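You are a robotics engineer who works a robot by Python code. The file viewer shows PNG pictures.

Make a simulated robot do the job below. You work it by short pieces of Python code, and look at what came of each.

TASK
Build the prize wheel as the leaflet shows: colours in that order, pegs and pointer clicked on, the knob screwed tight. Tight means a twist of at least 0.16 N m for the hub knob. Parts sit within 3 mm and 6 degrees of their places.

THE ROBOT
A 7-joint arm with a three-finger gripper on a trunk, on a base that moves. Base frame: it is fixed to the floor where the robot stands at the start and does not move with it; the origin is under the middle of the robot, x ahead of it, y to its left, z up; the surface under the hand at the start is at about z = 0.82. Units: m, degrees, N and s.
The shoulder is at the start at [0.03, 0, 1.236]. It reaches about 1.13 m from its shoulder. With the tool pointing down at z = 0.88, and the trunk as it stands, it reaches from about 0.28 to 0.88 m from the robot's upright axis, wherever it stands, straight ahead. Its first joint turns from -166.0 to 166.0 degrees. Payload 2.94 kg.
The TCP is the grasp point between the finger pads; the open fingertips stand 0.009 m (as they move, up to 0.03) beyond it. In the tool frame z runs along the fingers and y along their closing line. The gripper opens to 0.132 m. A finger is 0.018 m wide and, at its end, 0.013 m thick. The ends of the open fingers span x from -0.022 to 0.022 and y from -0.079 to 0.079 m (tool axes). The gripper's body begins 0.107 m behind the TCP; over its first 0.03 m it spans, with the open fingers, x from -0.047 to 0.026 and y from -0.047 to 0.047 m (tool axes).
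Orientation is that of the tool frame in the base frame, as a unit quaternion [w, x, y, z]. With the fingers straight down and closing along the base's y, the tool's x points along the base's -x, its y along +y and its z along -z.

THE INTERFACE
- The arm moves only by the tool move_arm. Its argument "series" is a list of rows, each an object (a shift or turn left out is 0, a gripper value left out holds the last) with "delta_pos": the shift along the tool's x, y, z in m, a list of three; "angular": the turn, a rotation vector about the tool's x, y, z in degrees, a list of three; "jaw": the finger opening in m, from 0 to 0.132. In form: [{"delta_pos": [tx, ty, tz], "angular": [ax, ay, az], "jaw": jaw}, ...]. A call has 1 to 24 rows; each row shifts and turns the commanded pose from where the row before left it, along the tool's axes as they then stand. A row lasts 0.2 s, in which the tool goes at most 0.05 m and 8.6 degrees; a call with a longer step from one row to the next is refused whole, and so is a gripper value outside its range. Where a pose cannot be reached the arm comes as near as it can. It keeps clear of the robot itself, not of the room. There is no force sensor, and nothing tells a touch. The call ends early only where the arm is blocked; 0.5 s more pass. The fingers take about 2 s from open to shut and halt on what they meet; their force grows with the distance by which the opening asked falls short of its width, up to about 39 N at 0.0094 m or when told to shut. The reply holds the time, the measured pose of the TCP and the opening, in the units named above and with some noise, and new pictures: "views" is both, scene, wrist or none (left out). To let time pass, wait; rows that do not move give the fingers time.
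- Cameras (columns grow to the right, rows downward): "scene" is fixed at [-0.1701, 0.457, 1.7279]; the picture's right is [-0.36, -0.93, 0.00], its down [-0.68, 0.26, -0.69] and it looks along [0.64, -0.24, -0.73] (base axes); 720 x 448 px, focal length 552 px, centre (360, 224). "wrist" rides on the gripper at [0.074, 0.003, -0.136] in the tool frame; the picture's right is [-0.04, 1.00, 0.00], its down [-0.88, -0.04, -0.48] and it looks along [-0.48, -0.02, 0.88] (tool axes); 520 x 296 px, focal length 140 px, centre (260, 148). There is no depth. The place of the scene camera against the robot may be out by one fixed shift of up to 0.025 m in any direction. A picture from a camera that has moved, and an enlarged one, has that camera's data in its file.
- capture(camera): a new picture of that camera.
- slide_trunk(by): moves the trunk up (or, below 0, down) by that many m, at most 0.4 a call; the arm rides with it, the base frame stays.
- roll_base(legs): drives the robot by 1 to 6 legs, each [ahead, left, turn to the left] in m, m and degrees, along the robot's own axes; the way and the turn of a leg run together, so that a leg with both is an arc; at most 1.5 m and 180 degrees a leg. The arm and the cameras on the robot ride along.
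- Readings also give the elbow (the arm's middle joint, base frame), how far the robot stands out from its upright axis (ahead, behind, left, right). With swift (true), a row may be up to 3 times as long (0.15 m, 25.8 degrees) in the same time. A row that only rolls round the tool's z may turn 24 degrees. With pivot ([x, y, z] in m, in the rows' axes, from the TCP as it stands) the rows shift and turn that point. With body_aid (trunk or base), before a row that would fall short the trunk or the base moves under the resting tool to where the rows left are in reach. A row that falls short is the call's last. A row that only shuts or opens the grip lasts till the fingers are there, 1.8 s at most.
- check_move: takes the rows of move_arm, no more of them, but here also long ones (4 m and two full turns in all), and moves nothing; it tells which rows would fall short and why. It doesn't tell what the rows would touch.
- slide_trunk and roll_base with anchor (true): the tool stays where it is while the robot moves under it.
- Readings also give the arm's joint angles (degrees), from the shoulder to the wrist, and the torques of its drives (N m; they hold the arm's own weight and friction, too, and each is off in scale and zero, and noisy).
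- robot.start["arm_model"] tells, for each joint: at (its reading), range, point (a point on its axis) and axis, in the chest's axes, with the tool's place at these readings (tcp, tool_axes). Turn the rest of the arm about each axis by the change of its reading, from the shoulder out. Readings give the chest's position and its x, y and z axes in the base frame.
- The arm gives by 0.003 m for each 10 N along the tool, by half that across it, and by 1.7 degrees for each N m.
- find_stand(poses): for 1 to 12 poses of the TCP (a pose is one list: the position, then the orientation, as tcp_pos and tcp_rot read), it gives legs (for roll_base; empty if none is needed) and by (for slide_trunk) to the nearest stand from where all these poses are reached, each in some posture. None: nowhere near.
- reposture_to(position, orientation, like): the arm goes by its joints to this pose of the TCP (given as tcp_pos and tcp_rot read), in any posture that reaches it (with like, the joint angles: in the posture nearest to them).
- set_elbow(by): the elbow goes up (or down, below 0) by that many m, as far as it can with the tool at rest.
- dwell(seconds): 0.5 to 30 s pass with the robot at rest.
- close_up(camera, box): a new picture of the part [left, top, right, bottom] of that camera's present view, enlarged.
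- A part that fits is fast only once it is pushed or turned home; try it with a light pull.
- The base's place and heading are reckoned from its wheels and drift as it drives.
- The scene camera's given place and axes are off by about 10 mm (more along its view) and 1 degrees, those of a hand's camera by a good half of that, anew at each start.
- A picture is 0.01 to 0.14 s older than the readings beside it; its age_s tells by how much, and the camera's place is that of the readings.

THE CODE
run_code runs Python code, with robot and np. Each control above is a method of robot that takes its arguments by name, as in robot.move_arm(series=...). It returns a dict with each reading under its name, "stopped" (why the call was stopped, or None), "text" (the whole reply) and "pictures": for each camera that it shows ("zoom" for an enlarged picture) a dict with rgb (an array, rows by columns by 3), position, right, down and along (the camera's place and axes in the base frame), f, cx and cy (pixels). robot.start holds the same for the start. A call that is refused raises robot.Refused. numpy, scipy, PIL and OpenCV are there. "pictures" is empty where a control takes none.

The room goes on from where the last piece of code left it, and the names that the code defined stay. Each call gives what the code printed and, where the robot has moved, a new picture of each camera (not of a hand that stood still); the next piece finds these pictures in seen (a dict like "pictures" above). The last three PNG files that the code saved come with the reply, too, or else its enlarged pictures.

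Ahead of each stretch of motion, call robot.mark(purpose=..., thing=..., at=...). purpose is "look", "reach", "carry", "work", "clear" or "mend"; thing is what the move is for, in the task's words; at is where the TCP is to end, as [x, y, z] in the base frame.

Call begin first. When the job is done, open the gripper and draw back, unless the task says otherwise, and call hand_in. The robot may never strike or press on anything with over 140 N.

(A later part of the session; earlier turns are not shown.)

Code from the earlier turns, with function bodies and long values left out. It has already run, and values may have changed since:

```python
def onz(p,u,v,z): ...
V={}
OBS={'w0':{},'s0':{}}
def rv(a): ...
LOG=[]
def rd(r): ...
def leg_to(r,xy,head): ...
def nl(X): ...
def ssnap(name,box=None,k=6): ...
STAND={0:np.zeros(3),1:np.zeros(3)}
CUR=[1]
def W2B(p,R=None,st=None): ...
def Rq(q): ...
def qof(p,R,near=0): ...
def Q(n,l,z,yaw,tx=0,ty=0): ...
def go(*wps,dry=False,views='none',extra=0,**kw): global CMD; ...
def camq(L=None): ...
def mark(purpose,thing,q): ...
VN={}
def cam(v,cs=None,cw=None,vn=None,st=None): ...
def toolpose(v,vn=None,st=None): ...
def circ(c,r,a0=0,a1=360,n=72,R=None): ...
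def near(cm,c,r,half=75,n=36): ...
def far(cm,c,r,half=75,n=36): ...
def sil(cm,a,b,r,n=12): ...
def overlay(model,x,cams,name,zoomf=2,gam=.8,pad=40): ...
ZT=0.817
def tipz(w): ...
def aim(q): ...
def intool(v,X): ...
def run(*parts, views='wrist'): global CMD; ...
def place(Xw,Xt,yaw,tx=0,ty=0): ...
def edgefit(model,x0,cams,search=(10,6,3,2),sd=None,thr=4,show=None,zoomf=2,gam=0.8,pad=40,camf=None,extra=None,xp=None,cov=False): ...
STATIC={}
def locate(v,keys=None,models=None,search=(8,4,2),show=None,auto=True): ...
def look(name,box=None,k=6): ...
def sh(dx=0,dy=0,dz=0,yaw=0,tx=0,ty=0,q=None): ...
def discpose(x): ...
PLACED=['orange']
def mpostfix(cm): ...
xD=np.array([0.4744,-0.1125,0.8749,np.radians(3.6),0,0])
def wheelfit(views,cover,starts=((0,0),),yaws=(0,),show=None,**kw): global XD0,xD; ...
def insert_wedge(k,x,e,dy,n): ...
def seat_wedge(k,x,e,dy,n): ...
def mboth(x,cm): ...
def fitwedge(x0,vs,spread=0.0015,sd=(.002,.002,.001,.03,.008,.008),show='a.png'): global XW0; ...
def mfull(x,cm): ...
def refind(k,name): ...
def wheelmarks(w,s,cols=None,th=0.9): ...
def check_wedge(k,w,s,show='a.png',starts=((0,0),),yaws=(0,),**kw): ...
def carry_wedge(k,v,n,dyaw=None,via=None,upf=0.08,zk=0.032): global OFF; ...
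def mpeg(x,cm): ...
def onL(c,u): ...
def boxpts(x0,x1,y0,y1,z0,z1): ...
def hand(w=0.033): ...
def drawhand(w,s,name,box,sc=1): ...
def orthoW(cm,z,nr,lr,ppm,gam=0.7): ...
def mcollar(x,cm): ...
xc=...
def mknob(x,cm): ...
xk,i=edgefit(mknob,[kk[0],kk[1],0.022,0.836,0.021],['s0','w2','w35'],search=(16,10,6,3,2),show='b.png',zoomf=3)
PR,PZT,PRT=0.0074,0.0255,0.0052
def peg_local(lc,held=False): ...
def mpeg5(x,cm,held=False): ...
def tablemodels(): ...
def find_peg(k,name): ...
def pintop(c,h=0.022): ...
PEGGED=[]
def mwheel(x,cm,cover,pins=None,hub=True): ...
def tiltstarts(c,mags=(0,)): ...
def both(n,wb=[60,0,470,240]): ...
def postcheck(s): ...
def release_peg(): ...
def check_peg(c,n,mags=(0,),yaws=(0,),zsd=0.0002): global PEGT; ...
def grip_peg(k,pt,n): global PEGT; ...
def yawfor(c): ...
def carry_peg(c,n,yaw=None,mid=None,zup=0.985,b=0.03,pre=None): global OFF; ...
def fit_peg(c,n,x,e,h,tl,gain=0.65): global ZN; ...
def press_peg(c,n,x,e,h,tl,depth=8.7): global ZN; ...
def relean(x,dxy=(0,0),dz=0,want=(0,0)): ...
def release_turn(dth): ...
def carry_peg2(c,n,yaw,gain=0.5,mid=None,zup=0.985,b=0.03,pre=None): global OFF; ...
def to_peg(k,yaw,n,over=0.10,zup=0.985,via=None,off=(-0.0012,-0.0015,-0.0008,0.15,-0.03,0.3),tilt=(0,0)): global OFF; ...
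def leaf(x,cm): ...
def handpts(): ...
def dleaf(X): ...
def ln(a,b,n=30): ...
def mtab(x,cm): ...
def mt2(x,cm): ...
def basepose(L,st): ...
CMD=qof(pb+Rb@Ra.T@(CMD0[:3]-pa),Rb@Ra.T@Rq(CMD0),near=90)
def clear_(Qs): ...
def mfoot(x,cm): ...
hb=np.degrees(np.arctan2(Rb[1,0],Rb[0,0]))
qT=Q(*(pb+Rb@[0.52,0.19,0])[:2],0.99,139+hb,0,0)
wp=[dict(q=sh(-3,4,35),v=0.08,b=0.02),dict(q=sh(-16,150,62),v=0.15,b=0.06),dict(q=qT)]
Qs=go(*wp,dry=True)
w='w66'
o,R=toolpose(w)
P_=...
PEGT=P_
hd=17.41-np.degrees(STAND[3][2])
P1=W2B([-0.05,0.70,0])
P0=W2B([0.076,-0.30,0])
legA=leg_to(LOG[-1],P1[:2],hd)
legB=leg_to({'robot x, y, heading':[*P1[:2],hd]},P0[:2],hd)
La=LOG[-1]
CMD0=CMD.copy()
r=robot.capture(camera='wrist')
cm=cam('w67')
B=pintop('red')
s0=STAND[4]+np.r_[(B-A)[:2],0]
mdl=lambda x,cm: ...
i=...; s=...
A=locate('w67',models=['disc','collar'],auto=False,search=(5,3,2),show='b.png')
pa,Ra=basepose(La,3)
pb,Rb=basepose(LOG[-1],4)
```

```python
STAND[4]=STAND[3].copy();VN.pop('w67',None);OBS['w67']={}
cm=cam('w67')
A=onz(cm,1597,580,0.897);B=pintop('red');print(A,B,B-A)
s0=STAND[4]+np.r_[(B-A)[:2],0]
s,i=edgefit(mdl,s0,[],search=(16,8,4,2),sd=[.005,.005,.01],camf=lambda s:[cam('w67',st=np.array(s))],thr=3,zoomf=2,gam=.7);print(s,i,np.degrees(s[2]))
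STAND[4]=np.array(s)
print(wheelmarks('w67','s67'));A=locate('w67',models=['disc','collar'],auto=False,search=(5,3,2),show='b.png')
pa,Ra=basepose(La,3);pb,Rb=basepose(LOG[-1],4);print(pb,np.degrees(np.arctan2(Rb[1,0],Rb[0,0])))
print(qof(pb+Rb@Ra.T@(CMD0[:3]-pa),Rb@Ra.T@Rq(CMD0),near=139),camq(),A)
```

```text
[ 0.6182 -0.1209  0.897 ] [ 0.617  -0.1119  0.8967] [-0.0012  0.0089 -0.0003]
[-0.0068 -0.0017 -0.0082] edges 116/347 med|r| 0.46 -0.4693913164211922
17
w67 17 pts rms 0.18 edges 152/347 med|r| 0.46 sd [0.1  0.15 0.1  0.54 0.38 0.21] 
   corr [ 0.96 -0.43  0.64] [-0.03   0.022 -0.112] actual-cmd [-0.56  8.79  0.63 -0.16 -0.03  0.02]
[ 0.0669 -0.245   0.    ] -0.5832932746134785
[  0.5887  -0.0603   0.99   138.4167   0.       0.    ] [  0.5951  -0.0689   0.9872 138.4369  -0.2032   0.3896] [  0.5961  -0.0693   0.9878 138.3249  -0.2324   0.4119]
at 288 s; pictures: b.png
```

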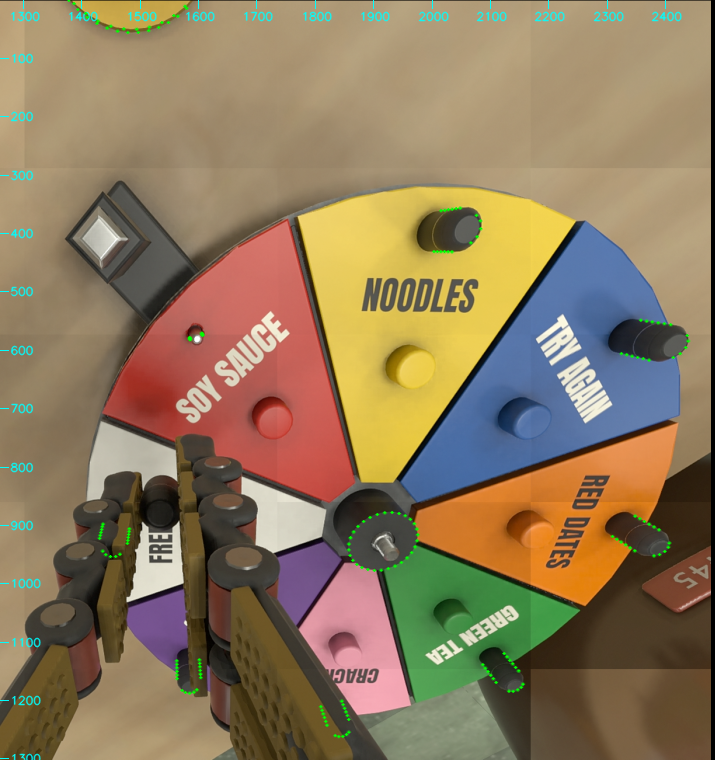

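```python
CMD=A-np.array([0.0005,-0.0015,-0.0015,0,-0.1,0.35]);CMD[3]=138.42;CMD[4:]=0;V['w67']['log']['cmd']=CMD.copy()
o,R=toolpose('w67')
for t0 in (7,10):
    ax=R@np.array([np.sin(np.radians(t0)),0,-np.cos(np.radians(t0))]);x0=np.r_[o+R@PEGT[0],-ax[1],ax[0]]
    x,i=edgefit(lambda x,cm:mpeg5(x,cm,True),x0,['w67','s67'],search=(6,3,2),sd=[.003,.003,1e-3,.1,.1],show='b.png',zoomf=4,pad=50,gam=.6)
    P_=(R.T@(x[:3]-o),R.T@rv([x[3],x[4],0])[:,2]);print(t0,'in tool',(P_[0]*1e3).round(2),np.degrees(P_[1][:2]).round(1),i)
```

```text
7 in tool [-2.58  0.43 34.71] [ 7.  -0.7] edges 44/52 med|r| 0.39
10 in tool [-2.89  0.34 35.17] [11.  -0.2] edges 48/52 med|r| 0.11
at 288 s; pictures: b.png
```

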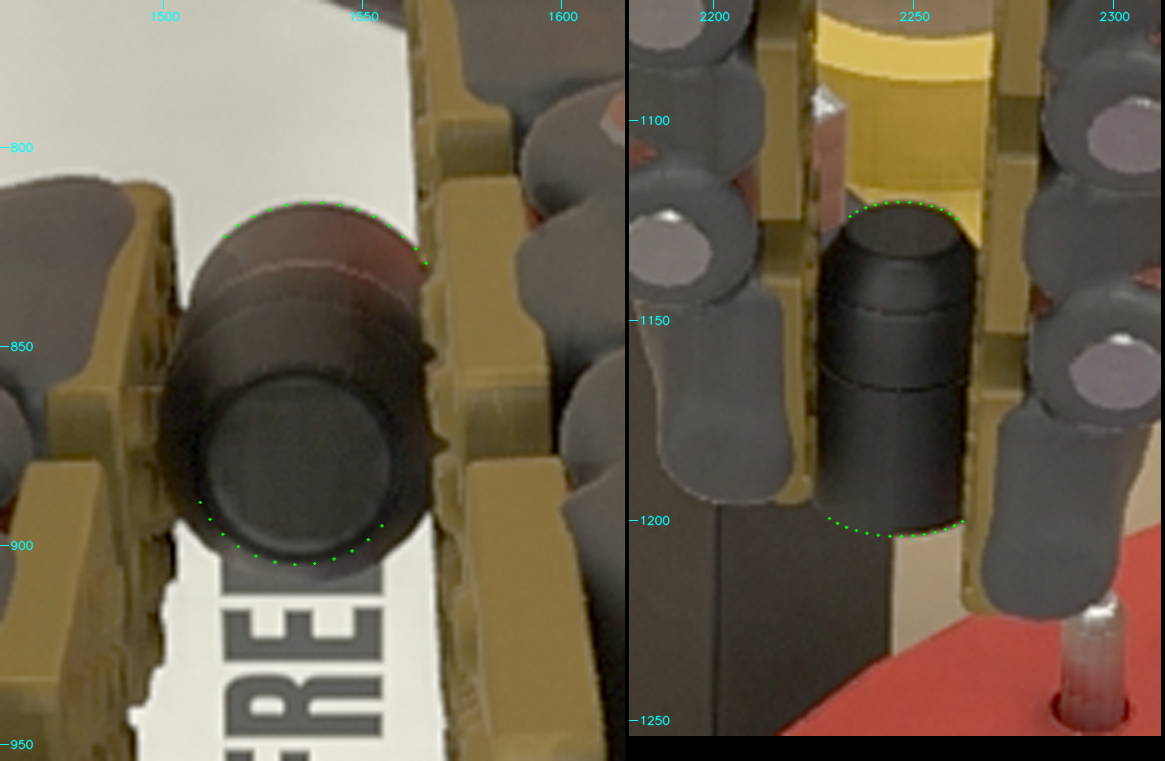

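```python
print(PR,PRT,PZT)
def msh(x,cm):
    o=np.array([x[0],x[1],ZT]);lc=dict(position=cm['position']-o)
    return [p_+o for p_ in [near(lc,[0,0,0],PR,70,14),far(lc,[0,0,x[2]],PR,70,16)]+sil(lc,[0,0,0.001],[0,0,0.019],PR,10)]
for v in('w64','w65'):
    x,i=edgefit(msh,[0.9707,0.4453,0.021],[v],search=(3,2),sd=[.003,.003,.003],show='a.png',zoomf=5,pad=30,gam=.6,thr=2);print(x,i)
PZS=x[2]
_pl=peg_local
def peg_local(lc,held=False):
    out=_pl(lc,held);p=np.asarray(lc['position']);tn=np.hypot(p[0],p[1])/(p[2]-PZT)
    if PRT+tn*(PZT-PZS)<PR: out[1]=far(lc,[0,0,PZS],PR,50,12)
    return out
for t0 in (7,10,13):
    ax=R@np.array([np.sin(np.radians(t0)),0,-np.cos(np.radians(t0))]);x0=np.r_[o+R@P_[0],-ax[1],ax[0]]
    x,i=edgefit(lambda x,cm:mpeg5(x,cm,True),x0,['w67','s67'],search=(6,3,2),sd=[.003,.003,1e-3,.1,.1],show='b.png',zoomf=4,pad=50,gam=.6)
    P2_=(R.T@(x[:3]-o),R.T@rv([x[3],x[4],0])[:,2]);print(t0,'in tool',(P2_[0]*1e3).round(2),np.degrees(P2_[1][:2]).round(1),i)
```

```text
0.0074 0.0052 0.0255
[0.9709 0.4458 0.0195] edges 45/50 med|r| 0.30
[0.9706 0.4452 0.0205] edges 48/50 med|r| 0.34
7 in tool [-2.71  0.4  34.88] [ 8.8 -0. ] edges 40/52 med|r| 0.20
10 in tool [-2.78  0.37 34.98] [ 9.6 -0.2] edges 45/52 med|r| 0.09
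13 in tool [-2.78  0.37 34.98] [ 9.6 -0.2] edges 45/52 med|r| 0.10
at 288 s; pictures: a.png, b.png
```

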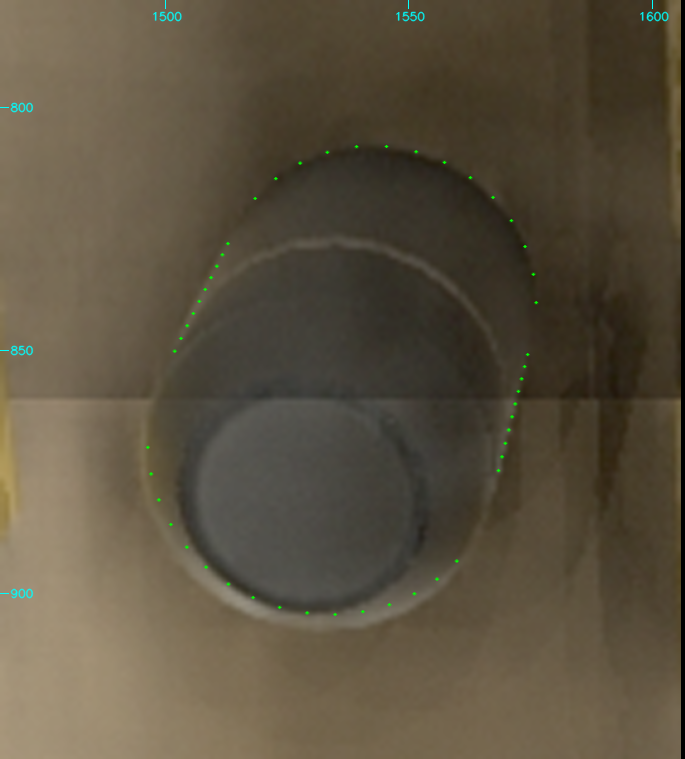

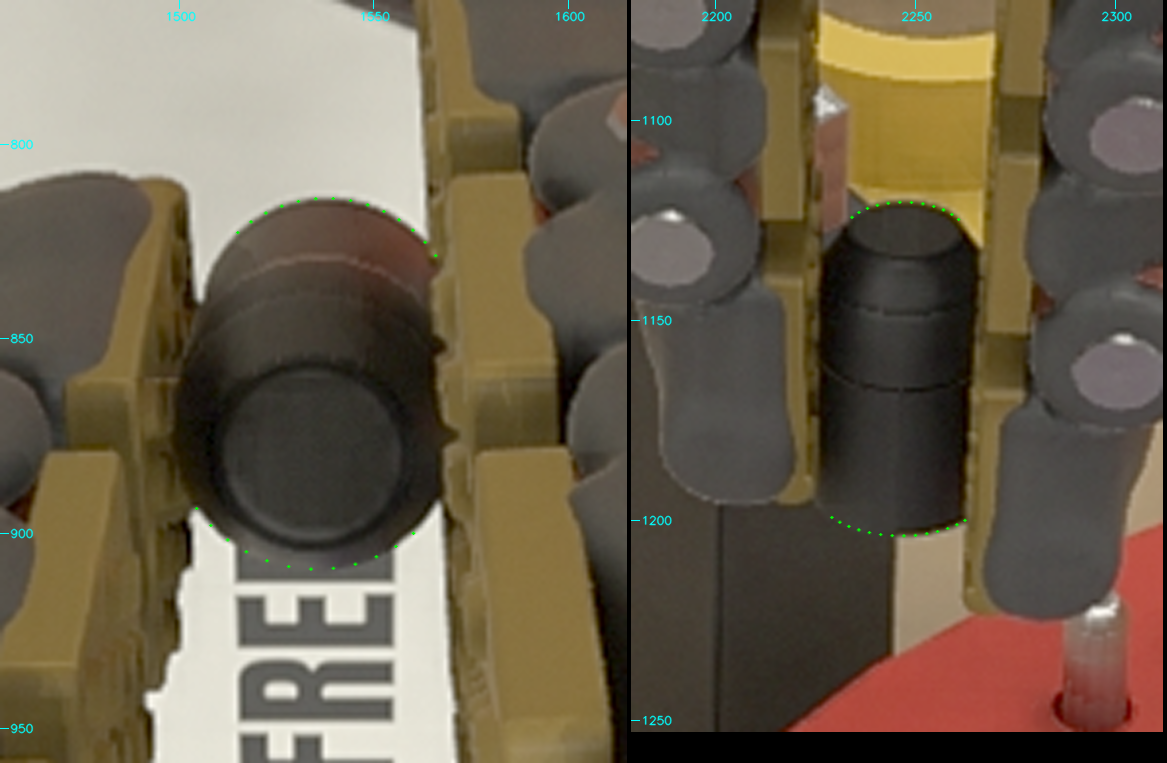

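```python
PZS=0.0213
ax=R@np.array([np.sin(np.radians(10.5)),0,-np.cos(np.radians(10.5))]);x0=np.r_[o+R@P_[0],-ax[1],ax[0]]
x,i=edgefit(lambda x,cm:mpeg5(x,cm,True),x0,['w67','s67'],search=(6,3,2),sd=[.003,.003,1e-3,.1,.1])
PEGT=(R.T@(x[:3]-o),R.T@rv([x[3],x[4],0])[:,2]);print('in tool',(PEGT[0]*1e3).round(2),np.degrees(PEGT[1][:2]).round(1),i)
OFF=OFFW=np.array([0.0005,-0.0015,-0.0012,0.0,-0.1,0.35])
R0=Rq(Q(0,0,0,139));ax=R0@PEGT[1];t=0.92*np.degrees([ax[1],-ax[0]])
q=place(pintop('red')+[0,0,0.0045],PEGT[0],139,*t);print(q)
mark('carry','peg',q)
run([dict(q=aim(q+[0,0,0.025,0,0,0]),b=0.015,v=0.15),dict(q=aim(q),v=0.05)])
both(68);st=check_peg('red',68,zsd=0.0005)
```

```text
in tool [-2.68  0.4  34.83] [8.4 0. ] edges 40/52 med|r| 0.18
[  0.6158  -0.1103   0.9361 139.      -5.0732  -5.8034]
t 289.2 rows 6 cmd [  0.6153  -0.1088   0.9373 139.      -4.9732  -6.1534] 
  meas-cmd [ 0.8  -1.52 -1.38 -0.13 -0.2   0.51] cam-cmd [ 0.33 -2.62 -1.08  0.08 -0.2   0.54] w 0.0144 
  j [-18.7, 17.2, 38.2, 95.3, -15.1, 25.9, -107.4] tq [-0.34, -24.89, -18.63, -7.5, -0.21, -0.07, 0.07] trunk [-0.303, 0.237]
wheel [ 0.4751 -0.1128  0.8748] yaw,tilt [ 0.36 -0.02  0.04] edges 188/191 med|r| 0.15
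w68 13 pts rms 0.15 edges 87/149 med|r| 0.40 sd [0.09 0.14 0.12 0.47 0.48 0.29] 
   corr [ 0.33  0.95 -0.51] [ 0.007  0.049 -0.15 ] actual-cmd [ 0.64 -1.54 -1.55 -0.07 -0.2   0.6 ]
   peg-pin mm [ 0.03 -0.05] above wedge 17.81 wheel dips 0.04 lean [1.4  1.84] edges 52/52 med|r| 0.14 in tool [-2.71  0.34 35.19] [9.8 0.1]
at 289 s; pictures: scene, wrist, a.png
```

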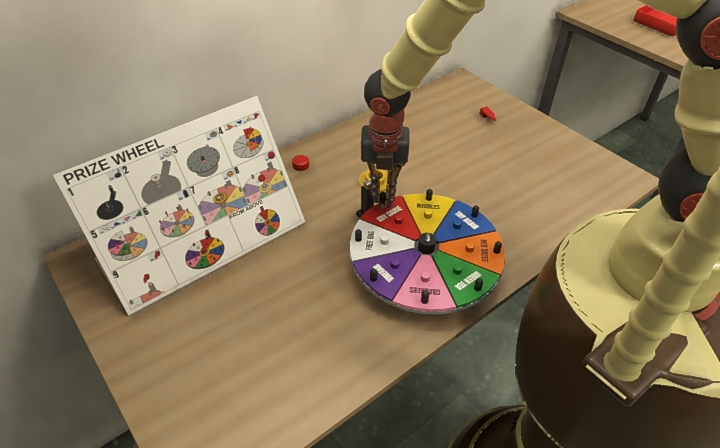

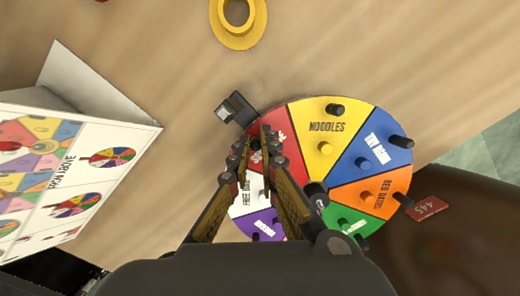

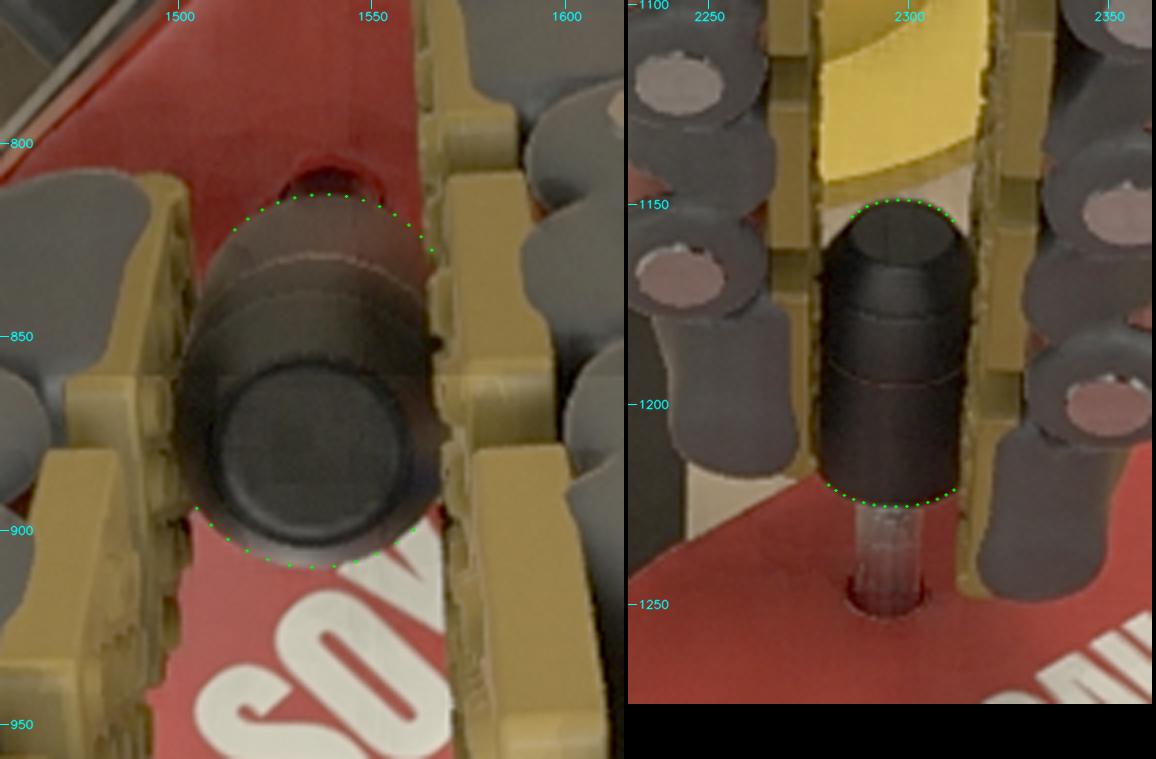

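```python
x,e,h,tl=st
o,R=toolpose('w68');PEGT=(R.T@(x[:3]-o),R.T@rv([x[3],x[4],0])[:,2])
q=relean(x,(0,0),-(h-0.0075),want=(0.3,1.1));print(q)
mark('carry','peg',q)
run([dict(q=q,v=0.02)]);both('68a');st=check_peg('red','68a',mags=(0,0.8,1.5))
x,e,h,tl=st
if h<0.0095 and tl<0.5: st=press_peg('red',68,*st)
```

```text
[  0.6148  -0.1081   0.9269 139.0272  -6.0703  -6.8907]
t 290.2 rows 3 cmd [  0.6148  -0.1081   0.9269 139.0272  -6.0703  -6.8907] 
  meas-cmd [ 0.92 -4.2  -2.22  0.06 -0.06  0.21] cam-cmd [-0.4  -3.4  -2.63  0.14 -0.17  0.23] w 0.0144 
  j [-19.4, 17.4, 39.8, 94.9, -19.5, 24.5, -102.5] tq [-0.08, -24.19, -17.85, -6.62, 0.09, 0.27, -0.1] trunk [-0.303, 0.237]
wheel [ 0.4749 -0.1128  0.8748] yaw,tilt [ 0.18 -0.01  0.04] edges 188/191 med|r| 0.15
w68a 13 pts rms 0.15 edges 69/149 med|r| 0.42 sd [0.08 0.14 0.11 0.5  0.43 0.29] 
   corr [0.08 0.99 0.88] [ 0.033 -0.004 -0.236] actual-cmd [-0.16 -2.17 -1.73 -0.09 -0.16  0.25]
   peg-pin mm [-0.44 -0.25] above wedge 7.23 wheel dips 0.04 lean [0.16 0.93] edges 49/52 med|r| 0.21 in tool [-2.75  0.4  35.25] [ 9.9 -0.2]
t 291.4 rows 5 cmd [  0.6153  -0.108    0.911  139.0272  -6.0703  -6.8907] 
  meas-cmd [ 1.71 -0.39  3.81  0.06 -0.22  0.17] cam-cmd [-0.02 -0.18  3.99  0.04 -0.27  0.16] w 0.0144 
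  j [-19.7, 18.8, 40.2, 93.9, -20.3, 23.9, -101.5] tq [0.72, -18.94, -14.03, -6.01, 0.01, -0.38, 0.09] trunk [-0.303, 0.237]
wheel [ 0.4745 -0.1127  0.8753] yaw,tilt [ 1.02 -0.13  1.62] edges 191/191 med|r| 0.14
w68p 12 pts rms 0.12 edges 66/149 med|r| 0.44 sd [0.08 0.16 0.1  0.59 0.46 0.3 ] 
   corr [-0.25  0.35 -0.34] [-0.029  0.041 -0.09 ] actual-cmd [-0.32  0.16  3.67 -0.04 -0.31  0.21]
   peg-pin mm [ 0.09 -0.15] above wedge 0.13 wheel dips 1.62 lean [0.06 0.96] edges 50/52 med|r| 0.17 in tool [-2.81  0.45 35.23] [ 9.9 -0.2]
t 292.3 rows 3 cmd [  0.6153  -0.108    0.9249 139.0272  -6.0703  -6.8907] 
  meas-cmd [ 0.32 -1.1  -1.89 -0.05 -0.02  0.06] cam-cmd [-1.34 -1.77 -2.67  0.01 -0.11  0.07] w 0.0137 
  j [-19.6, 17.7, 39.9, 94.8, -19.6, 24.1, -102.1] tq [0.77, -25.46, -19.95, -9.35, -0.31, -0.07, 0.0] trunk [-0.303, 0.237]
wheel [ 0.475  -0.1126  0.8754] yaw,tilt [ 0.64 -0.42 -1.42] edges 189/191 med|r| 0.15
w68q 13 pts rms 0.21 edges 66/149 med|r| 0.48 sd [0.07 0.15 0.09 0.55 0.4  0.28] 
   corr [0.62 1.08 0.13] [ 0.059  0.048 -0.181] actual-cmd [-0.73 -0.42 -2.47 -0.17 -0.08  0.13]
   peg-pin mm [ 0.11 -0.06] above wedge -0.18 wheel dips -1.41 lean [-0.23  0.71] edges 45/52 med|r| 0.27 in tool [-2.32  0.36 35.74] [ 9.5 -0.5]
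HOLDS
at 292 s; pictures: scene, wrist, a.png
```

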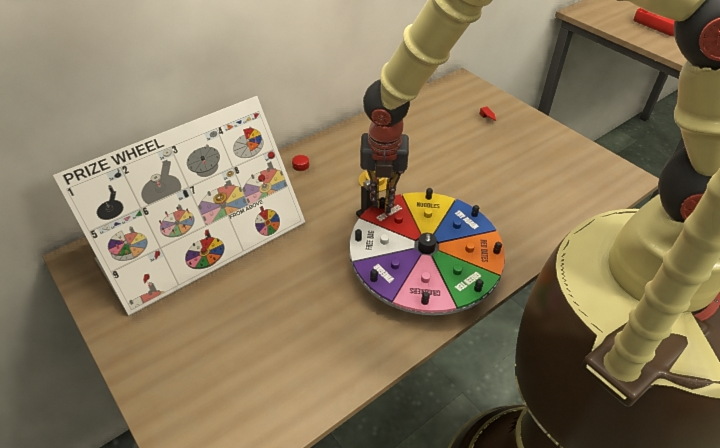

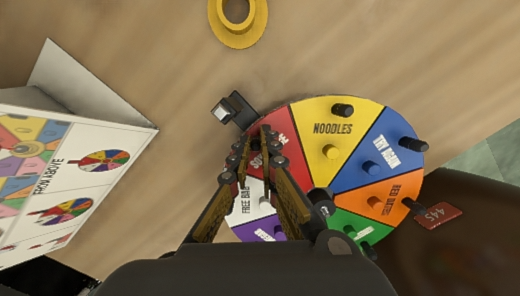

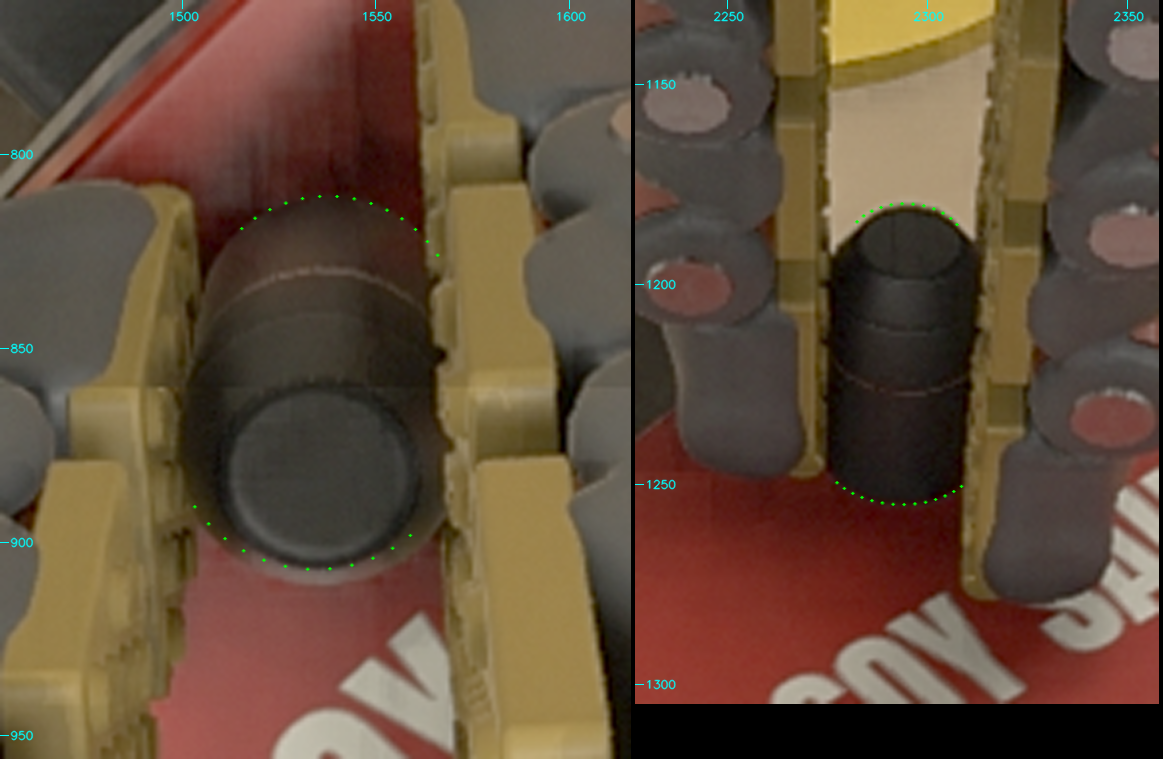

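```python
PEGGED.append('red');release_peg()
print([round(float(tipz(w))*1e3,1) for w in(0.014,0.03,0.044,0.05,0.058,0.066)])
OFF=np.array([-0.0005,-0.0005,-0.0015,0.0,-0.1,0.3])
qC=place([xc[0],xc[1],ZT],[0,0.0006,float(tipz(0.05))+0.0095],130)
up=CMD.copy();up[2]=0.985
mark('reach','collar',qC)
run([dict(q=up,v=0.15,b=0.02),dict(q=aim(qC+[0,0,0.125,0,0,0]),b=0.03,jaw=0.066),dict(q=aim(qC),v=0.12)])
look('w69',[60,0,470,240]);ssnap('s69',[320,140,520,320]);wheelfit(['s69'],PLACED,yaws=(-3,0,3),show='b.png')
locate('w69',models=['collar','knob'],auto=True,search=(12,6,3,2))
x,i=edgefit(mcollar,xc,['w69','s69'],search=(4,2),sd=[.002,.002]+[1e-4]*5,show='a.png',zoomf=3);print(x-xc,i,intool('w69',[x[0],x[1],ZT]))
```

```text
t 293.6 rows 3 cmd [  0.6153  -0.108    0.9197 139.0272  -6.0703  -6.8907] 
  meas-cmd [ 1.9  -0.77 -1.29  0.06 -0.01  0.31] cam-cmd [ 0.67  0.22 -0.14 -0.   -0.1   0.39] w 0.0296 
  j [-19.6, 18.4, 39.8, 94.3, -19.6, 24.2, -102.2] tq [-0.2, -25.14, -17.18, -7.3, -0.29, -0.11, 0.04] trunk [-0.303, 0.237]
[29.6, 31.0, 31.3, 31.2, 30.8, 30.1]
t 296.7 rows 13 cmd [  0.7548  -0.2051   0.8592 130.       0.1     -0.3   ] 
  meas-cmd [ 2.42 -1.5  -2.16  0.32 -0.39  0.08] cam-cmd [ 0.48 -1.58 -1.66  0.25 -0.37  0.27] w 0.0654 
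  j [-4.2, 41.6, 30.0, 72.0, -0.3, 35.9, -126.2] tq [-0.1, -32.81, -19.67, -9.04, -0.24, -0.02, 0.14] trunk [-0.303, 0.237]
wheel [ 0.4752 -0.1127  0.8748] yaw,tilt [ 0.6  -0.02  0.02] edges 207/208 med|r| 0.15
w69 0 pts rms 0.00 edges 177/208 med|r| 0.11 sd [0.14 0.15 0.14 0.96 0.68 0.41] 
   corr [0.63 0.32 0.1 ] [ 0.009 -0.058 -0.073] actual-cmd [ 1.32 -1.18 -1.6   0.17 -0.36  0.21]
[ 0. -0.  0. -0.  0.  0.  0.] edges 293/368 med|r| 0.12 [-0.0019  0.0015  0.0406]
at 297 s; pictures: scene, wrist, b.png, a.png
```

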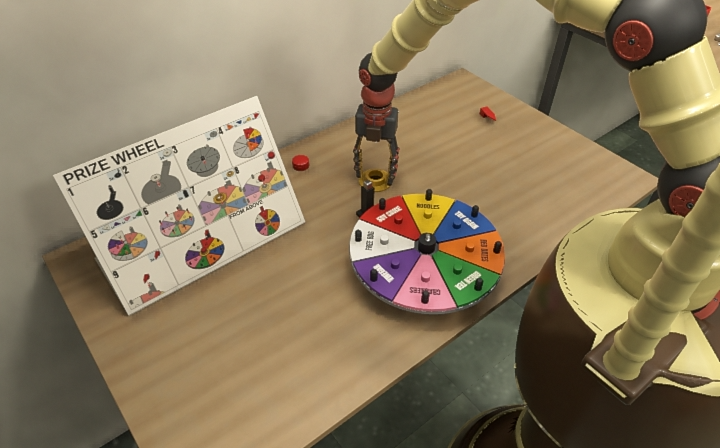

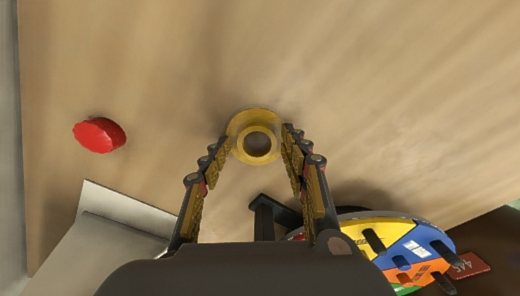

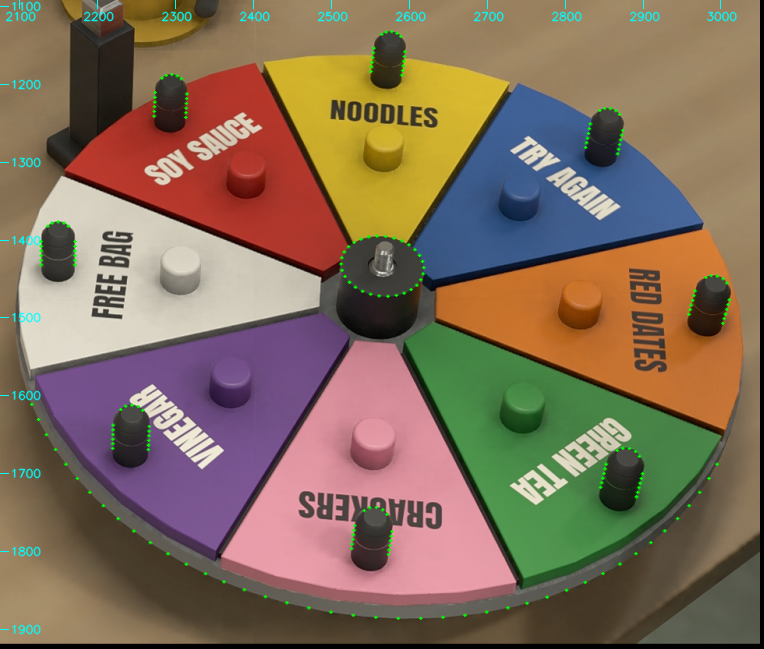

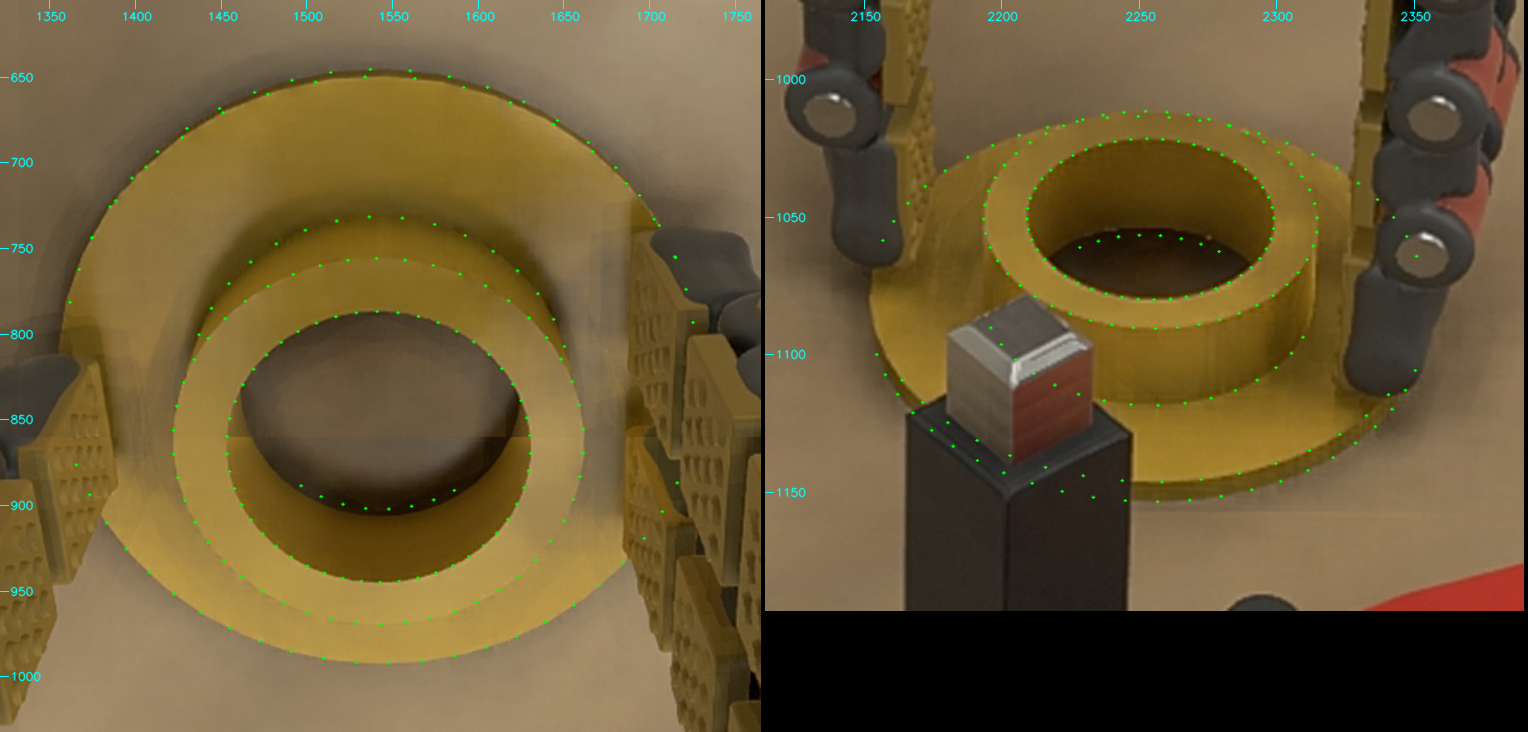

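```python
pt=intool('w69',[x[0],x[1],ZT]);d=(pt-np.array([0,0.0006,0.0376]))*[0.8,0.8,1]
g=CMD.copy();g[:3]+=Rq(CMD)@d
mark('reach','collar',g)
run([dict(q=g,jaw=0.058)],0.041)
CB,CRO,CH,CF,CFH=xc[3],xc[4],xc[2]-ZT,xc[6],xc[5]-ZT
def mcol5(x,cm,full=True):
    R=rv([x[3],x[4],0]);o=np.array(x[:3]);lc=dict(position=R.T@(cm['position']-o));c=lambda z:np.array([0,0,z])
    pl=[circ(c(CH),CB,n=48),near(lc,c(CH),CRO,55,20),far(lc,c(CH),CRO,55,20),near(lc,c(0),CF,50,24)]
    if cm['position'][2]<1.5: pl[3]=near(lc,c(CFH),CF,45,24);pl.append(far(lc,c(CFH),CF,45,24))
    return [p_@R.T+o for p_ in pl]
look('w69g',[60,0,470,240]);ssnap('s69g',[320,140,420,220]);STATIC.pop('collar',None)
locate('w69g',models=['knob','disc'],auto=True,search=(8,4,2));o,R=toolpose('w69g')
x,i=edgefit(mcol5,[xc[0],xc[1],ZT,0,0],['w69g','s69g'],search=(8,4,2),sd=[.003,.003,.001,.02,.02],show='a.png',zoomf=3)
COLT=(R.T@(x[:3]-o),R.T@rv([x[3],x[4],0])[:,2]);print(x,i,'in tool',(COLT[0]*1e3).round(2),np.degrees(COLT[1][:2]).round(2))
```

```text
t 298.4 rows 2 cmd [  0.7533  -0.2044   0.8562 130.       0.1     -0.3   ] 
  meas-cmd [ 2.5  -1.95 -2.5   0.32 -0.42  0.24] cam-cmd [-0.03 -1.13 -1.99  0.29 -0.36  0.27] w 0.0489 
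  j [-4.3, 41.7, 30.1, 72.1, -0.4, 35.6, -126.1] tq [-0.22, -31.1, -19.76, -8.87, -0.13, -0.03, -0.02] trunk [-0.303, 0.237]
w69g 0 pts rms 0.00 edges 26/218 med|r| 0.07 sd [0.41 0.24 0.42 1.16 1.17 1.03] 
   corr [ 1.03 -0.13 -0.11] [-0.007 -0.007 -0.028] actual-cmd [ 1.05 -1.26 -2.11  0.26 -0.37  0.26]
[ 0.7545 -0.2061  0.8168  0.0006  0.    ] edges 225/248 med|r| 0.18 in tool [ 0.28  0.11 37.3 ] [0.26 0.16]
at 298 s; pictures: scene, wrist, a.png
```

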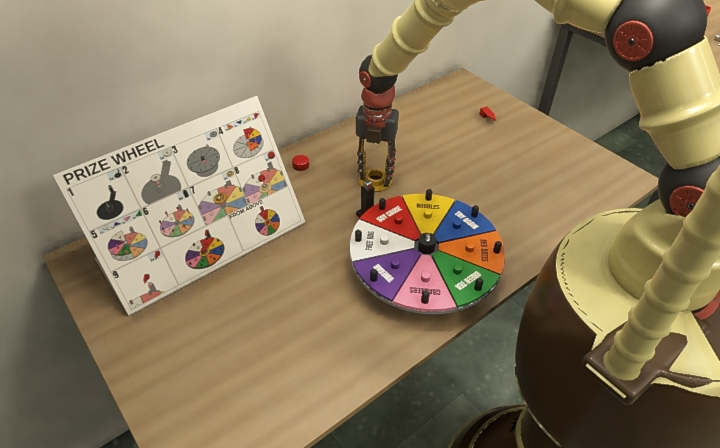

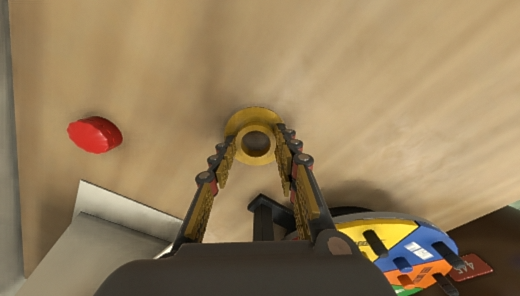

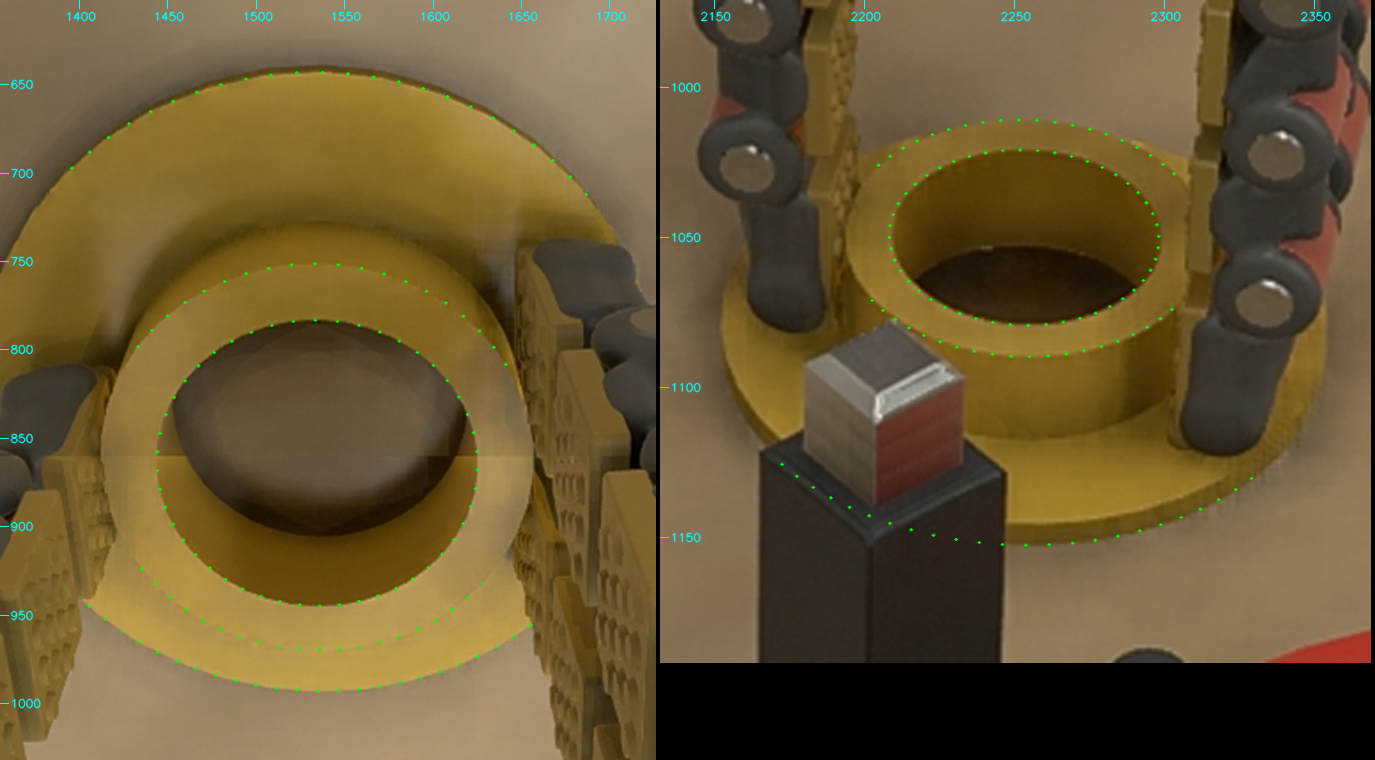

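```python
OFF=np.array([0.0008,-0.0012,-0.0008,0.1,-0.2,0.3])
R0=Rq(Q(0,0,0,130));ax=R0@COLT[1];t=np.degrees([ax[1],-ax[0]])
od,Rd_=discpose(xD)
q=place([od[0],od[1],0.907],COLT[0],130,*t);print(q)
up=CMD.copy();up[2]=0.985
mark('carry','collar',q)
run([dict(q=up,v=0.16,b=0.035),dict(q=aim(q+[0,0,0.04,0,0,0]),b=0.018),dict(q=aim(q),v=0.06)])
def check_col(n,zsd=0.0003):
    w,s='w%s'%n,'s%s'%n
    wheelfit([s],PLACED)
    STATIC['disc']=lambda cm,x=xD.copy():mwheel(x,cm,PLACED)
    wheelmarks(w,s);locate(w,models=['disc'],auto=False,search=(5,3,2));o,R=toolpose(w)
    ax=R@COLT[1];x0=np.r_[o+R@COLT[0],-ax[1],ax[0]]
    x,i=edgefit(mcol5,x0,[w,s],search=(6,3,2),sd=[.002,.002,zsd,.01,.01],show='a.png',zoomf=3,pad=50,gam=.7)
    od,Rd_=discpose(xD);e=x[:3]-(od+Rd_@[0,0,0.028]);h=(x[:3]-od)@Rd_[:,2]-0.008
    print('  collar-hub mm',(e[:2]*1e3).round(2),'above wedges %.2f'%(h*1e3),'tilt',np.degrees(x[3:]).round(2),i,'in tool',((R.T@(x[:3]-o))*1e3).round(2))
    return x,e,h
both(70);x,e,h=check_col(70)
```

```text
[  0.4751  -0.1122   0.9443 130.      -0.3035  -0.0393]
t 301.9 rows 15 cmd [  0.4743  -0.111    0.9451 129.9     -0.1035  -0.3393] 
  meas-cmd [-0.12 -2.07 -2.9  -0.3  -0.21  0.28] cam-cmd [-1.78 -2.28 -1.99 -0.04 -0.27  0.33] w 0.0489 
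  j [-20.6, 4.4, 42.5, 112.3, -0.9, 20.6, -108.8] tq [0.48, -18.99, -15.28, -6.05, -0.01, 0.05, -0.02] trunk [-0.303, 0.237]
wheel [ 0.4752 -0.1127  0.8749] yaw,tilt [ 0.61 -0.02  0.02] edges 179/208 med|r| 0.16
w70 17 pts rms 0.19 edges 119/166 med|r| 0.18 sd [0.1  0.1  0.04 0.45 0.43 0.13] 
   corr [0.72 0.77 0.01] [-0.055 -0.051 -0.164] actual-cmd [-0.77 -1.52 -2.08 -0.2  -0.33  0.28]
  collar-hub mm [-1.53 -0.41] above wedges 22.83 tilt [-0.19 -0.13] edges 224/248 med|r| 0.15 in tool [ 0.29  0.07 37.34]
at 302 s; pictures: scene, wrist, a.png
```

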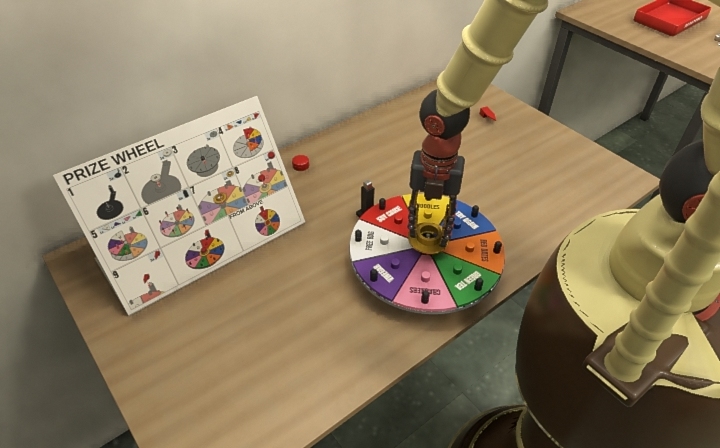

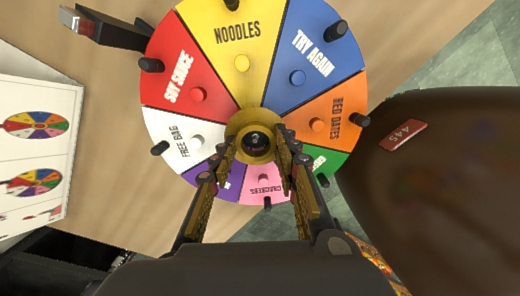

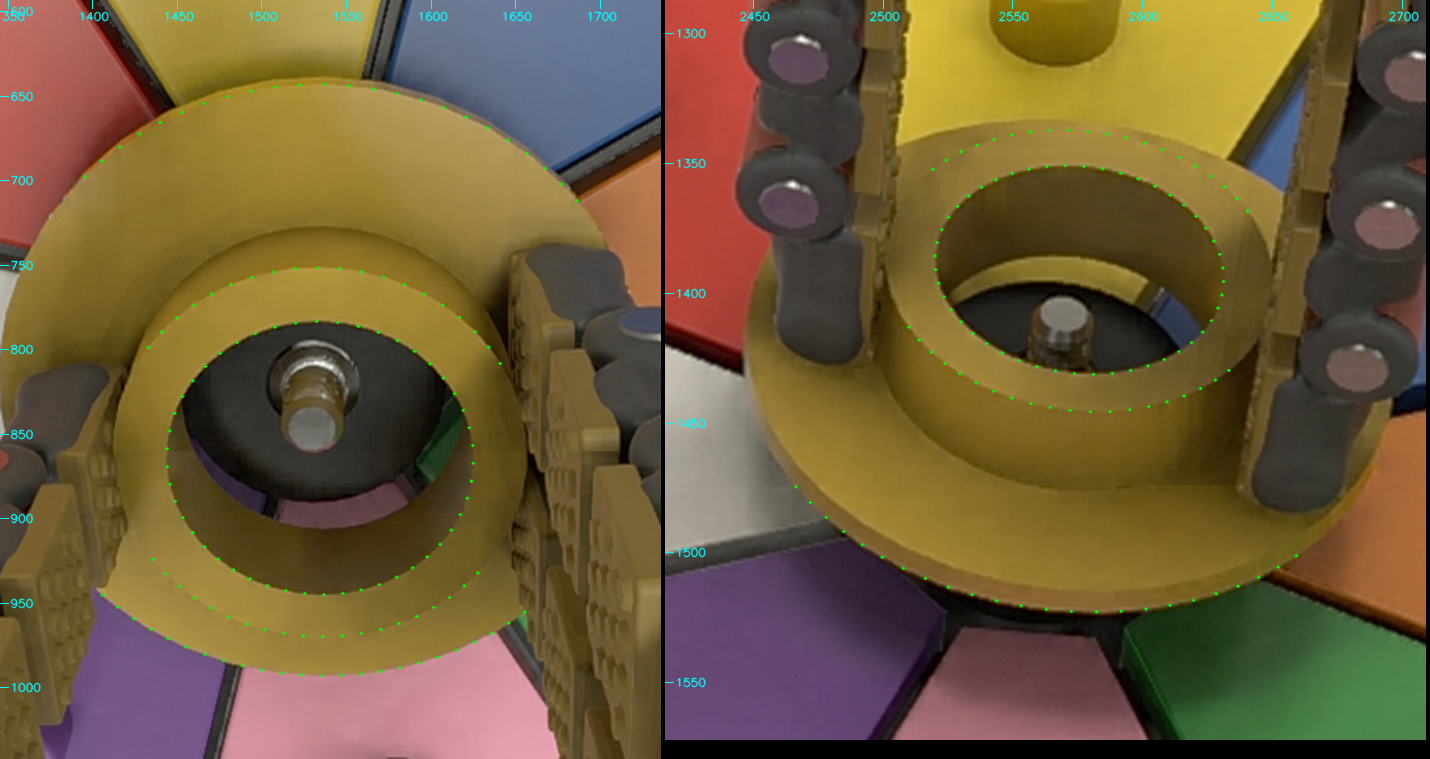

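```python
q1=sh(*(-0.85*e[:2]*1e3),-1.5,0,0.1,0.1);q2=sh(0,0,-(h*1e3-1.5-10),q=q1)
mark('carry','collar',q2)
run([dict(q=q1,v=0.02,b=0.0008),dict(q=q2,v=0.025)])
both('70a');x,e,h=check_col('70a',0.001)
```

```text
t 302.9 rows 3 cmd [  0.4756  -0.1107   0.9323 129.9     -0.0035  -0.2393] 
  meas-cmd [ 1.17 -1.88 -0.77 -0.3  -0.41  0.24] cam-cmd [-1.09 -1.42  0.49 -0.08 -0.44  0.26] w 0.0489 
  j [-20.5, 5.9, 43.1, 111.3, -1.0, 19.6, -108.8] tq [0.58, -18.69, -16.46, -6.16, 0.12, -0.15, 0.01] trunk [-0.303, 0.237]
wheel [ 0.4752 -0.1127  0.8749] yaw,tilt [ 0.6  -0.04  0.  ] edges 178/208 med|r| 0.13
w70a 18 pts rms 0.24 edges 123/166 med|r| 0.25 sd [0.08 0.09 0.04 0.42 0.38 0.12] 
   corr [ 0.96 -0.1  -0.62] [-0.016 -0.065 -0.123] actual-cmd [ 0.15 -1.46 -0.2  -0.2  -0.46  0.19]
  collar-hub mm [ 0.68 -0.03] above wedges 11.90 tilt [-0.23 -0.07] edges 224/248 med|r| 0.12 in tool [ 0.31  0.08 37.29]
at 303 s; pictures: scene, wrist, a.png
```

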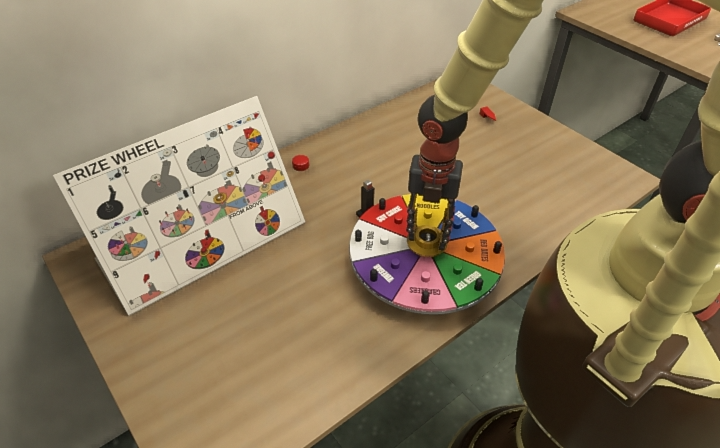

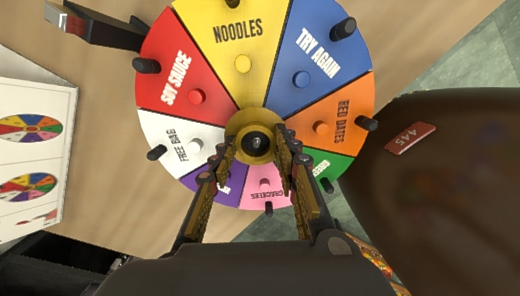

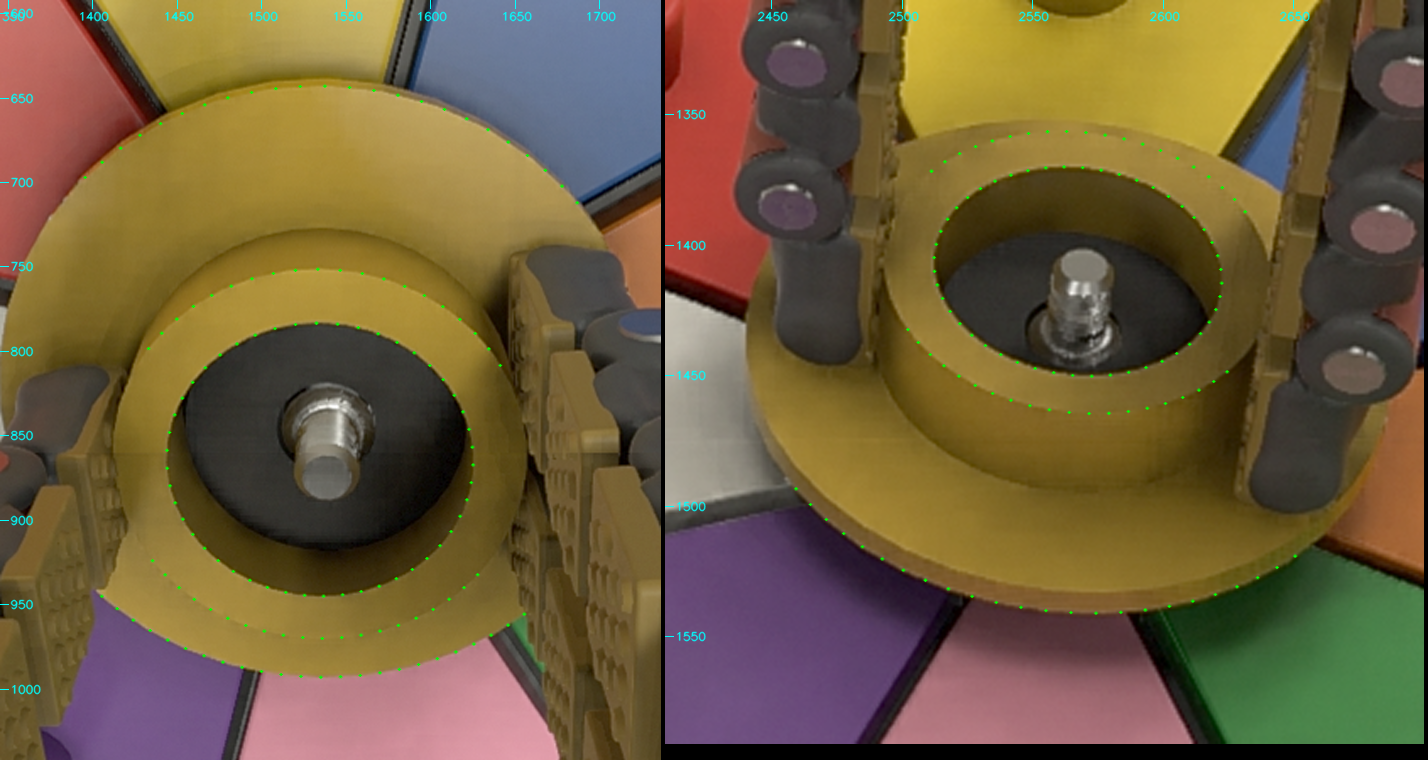

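```python
q=sh(*(-0.6*e[:2]*1e3),-(h*1e3+1.8))
mark('carry','collar',q)
run([dict(q=q,v=0.025)])
both('70b');x,e,h=check_col('70b',0.001)
```

```text
t 303.8 rows 3 cmd [  0.4752  -0.1106   0.9186 129.9     -0.0035  -0.2393] 
  meas-cmd [ 0.59 -2.01  1.13 -0.3  -0.31  0.18] cam-cmd [ 0.29 -1.32  1.32 -0.05 -0.27  0.2 ] w 0.0489 
  j [-20.6, 7.2, 44.0, 110.6, -0.9, 18.1, -108.8] tq [0.14, -15.82, -13.92, -4.94, -0.27, -0.05, 0.11] trunk [-0.303, 0.237]
wheel [ 0.4752 -0.1127  0.8748] yaw,tilt [ 0.6  -0.   -0.01] edges 186/208 med|r| 0.15
w70b 16 pts rms 0.22 edges 129/166 med|r| 0.19 sd [0.08 0.08 0.04 0.4  0.36 0.13] 
   corr [-0.17  0.25  0.13] [-0.091 -0.046 -0.166] actual-cmd [ 0.39 -1.15  1.32 -0.22 -0.36  0.15]
  collar-hub mm [0.52 0.3 ] above wedges -0.11 tilt [-0.07 -0.15] edges 233/248 med|r| 0.17 in tool [ 0.34  0.15 37.17]
at 304 s; pictures: scene, wrist, a.png
```

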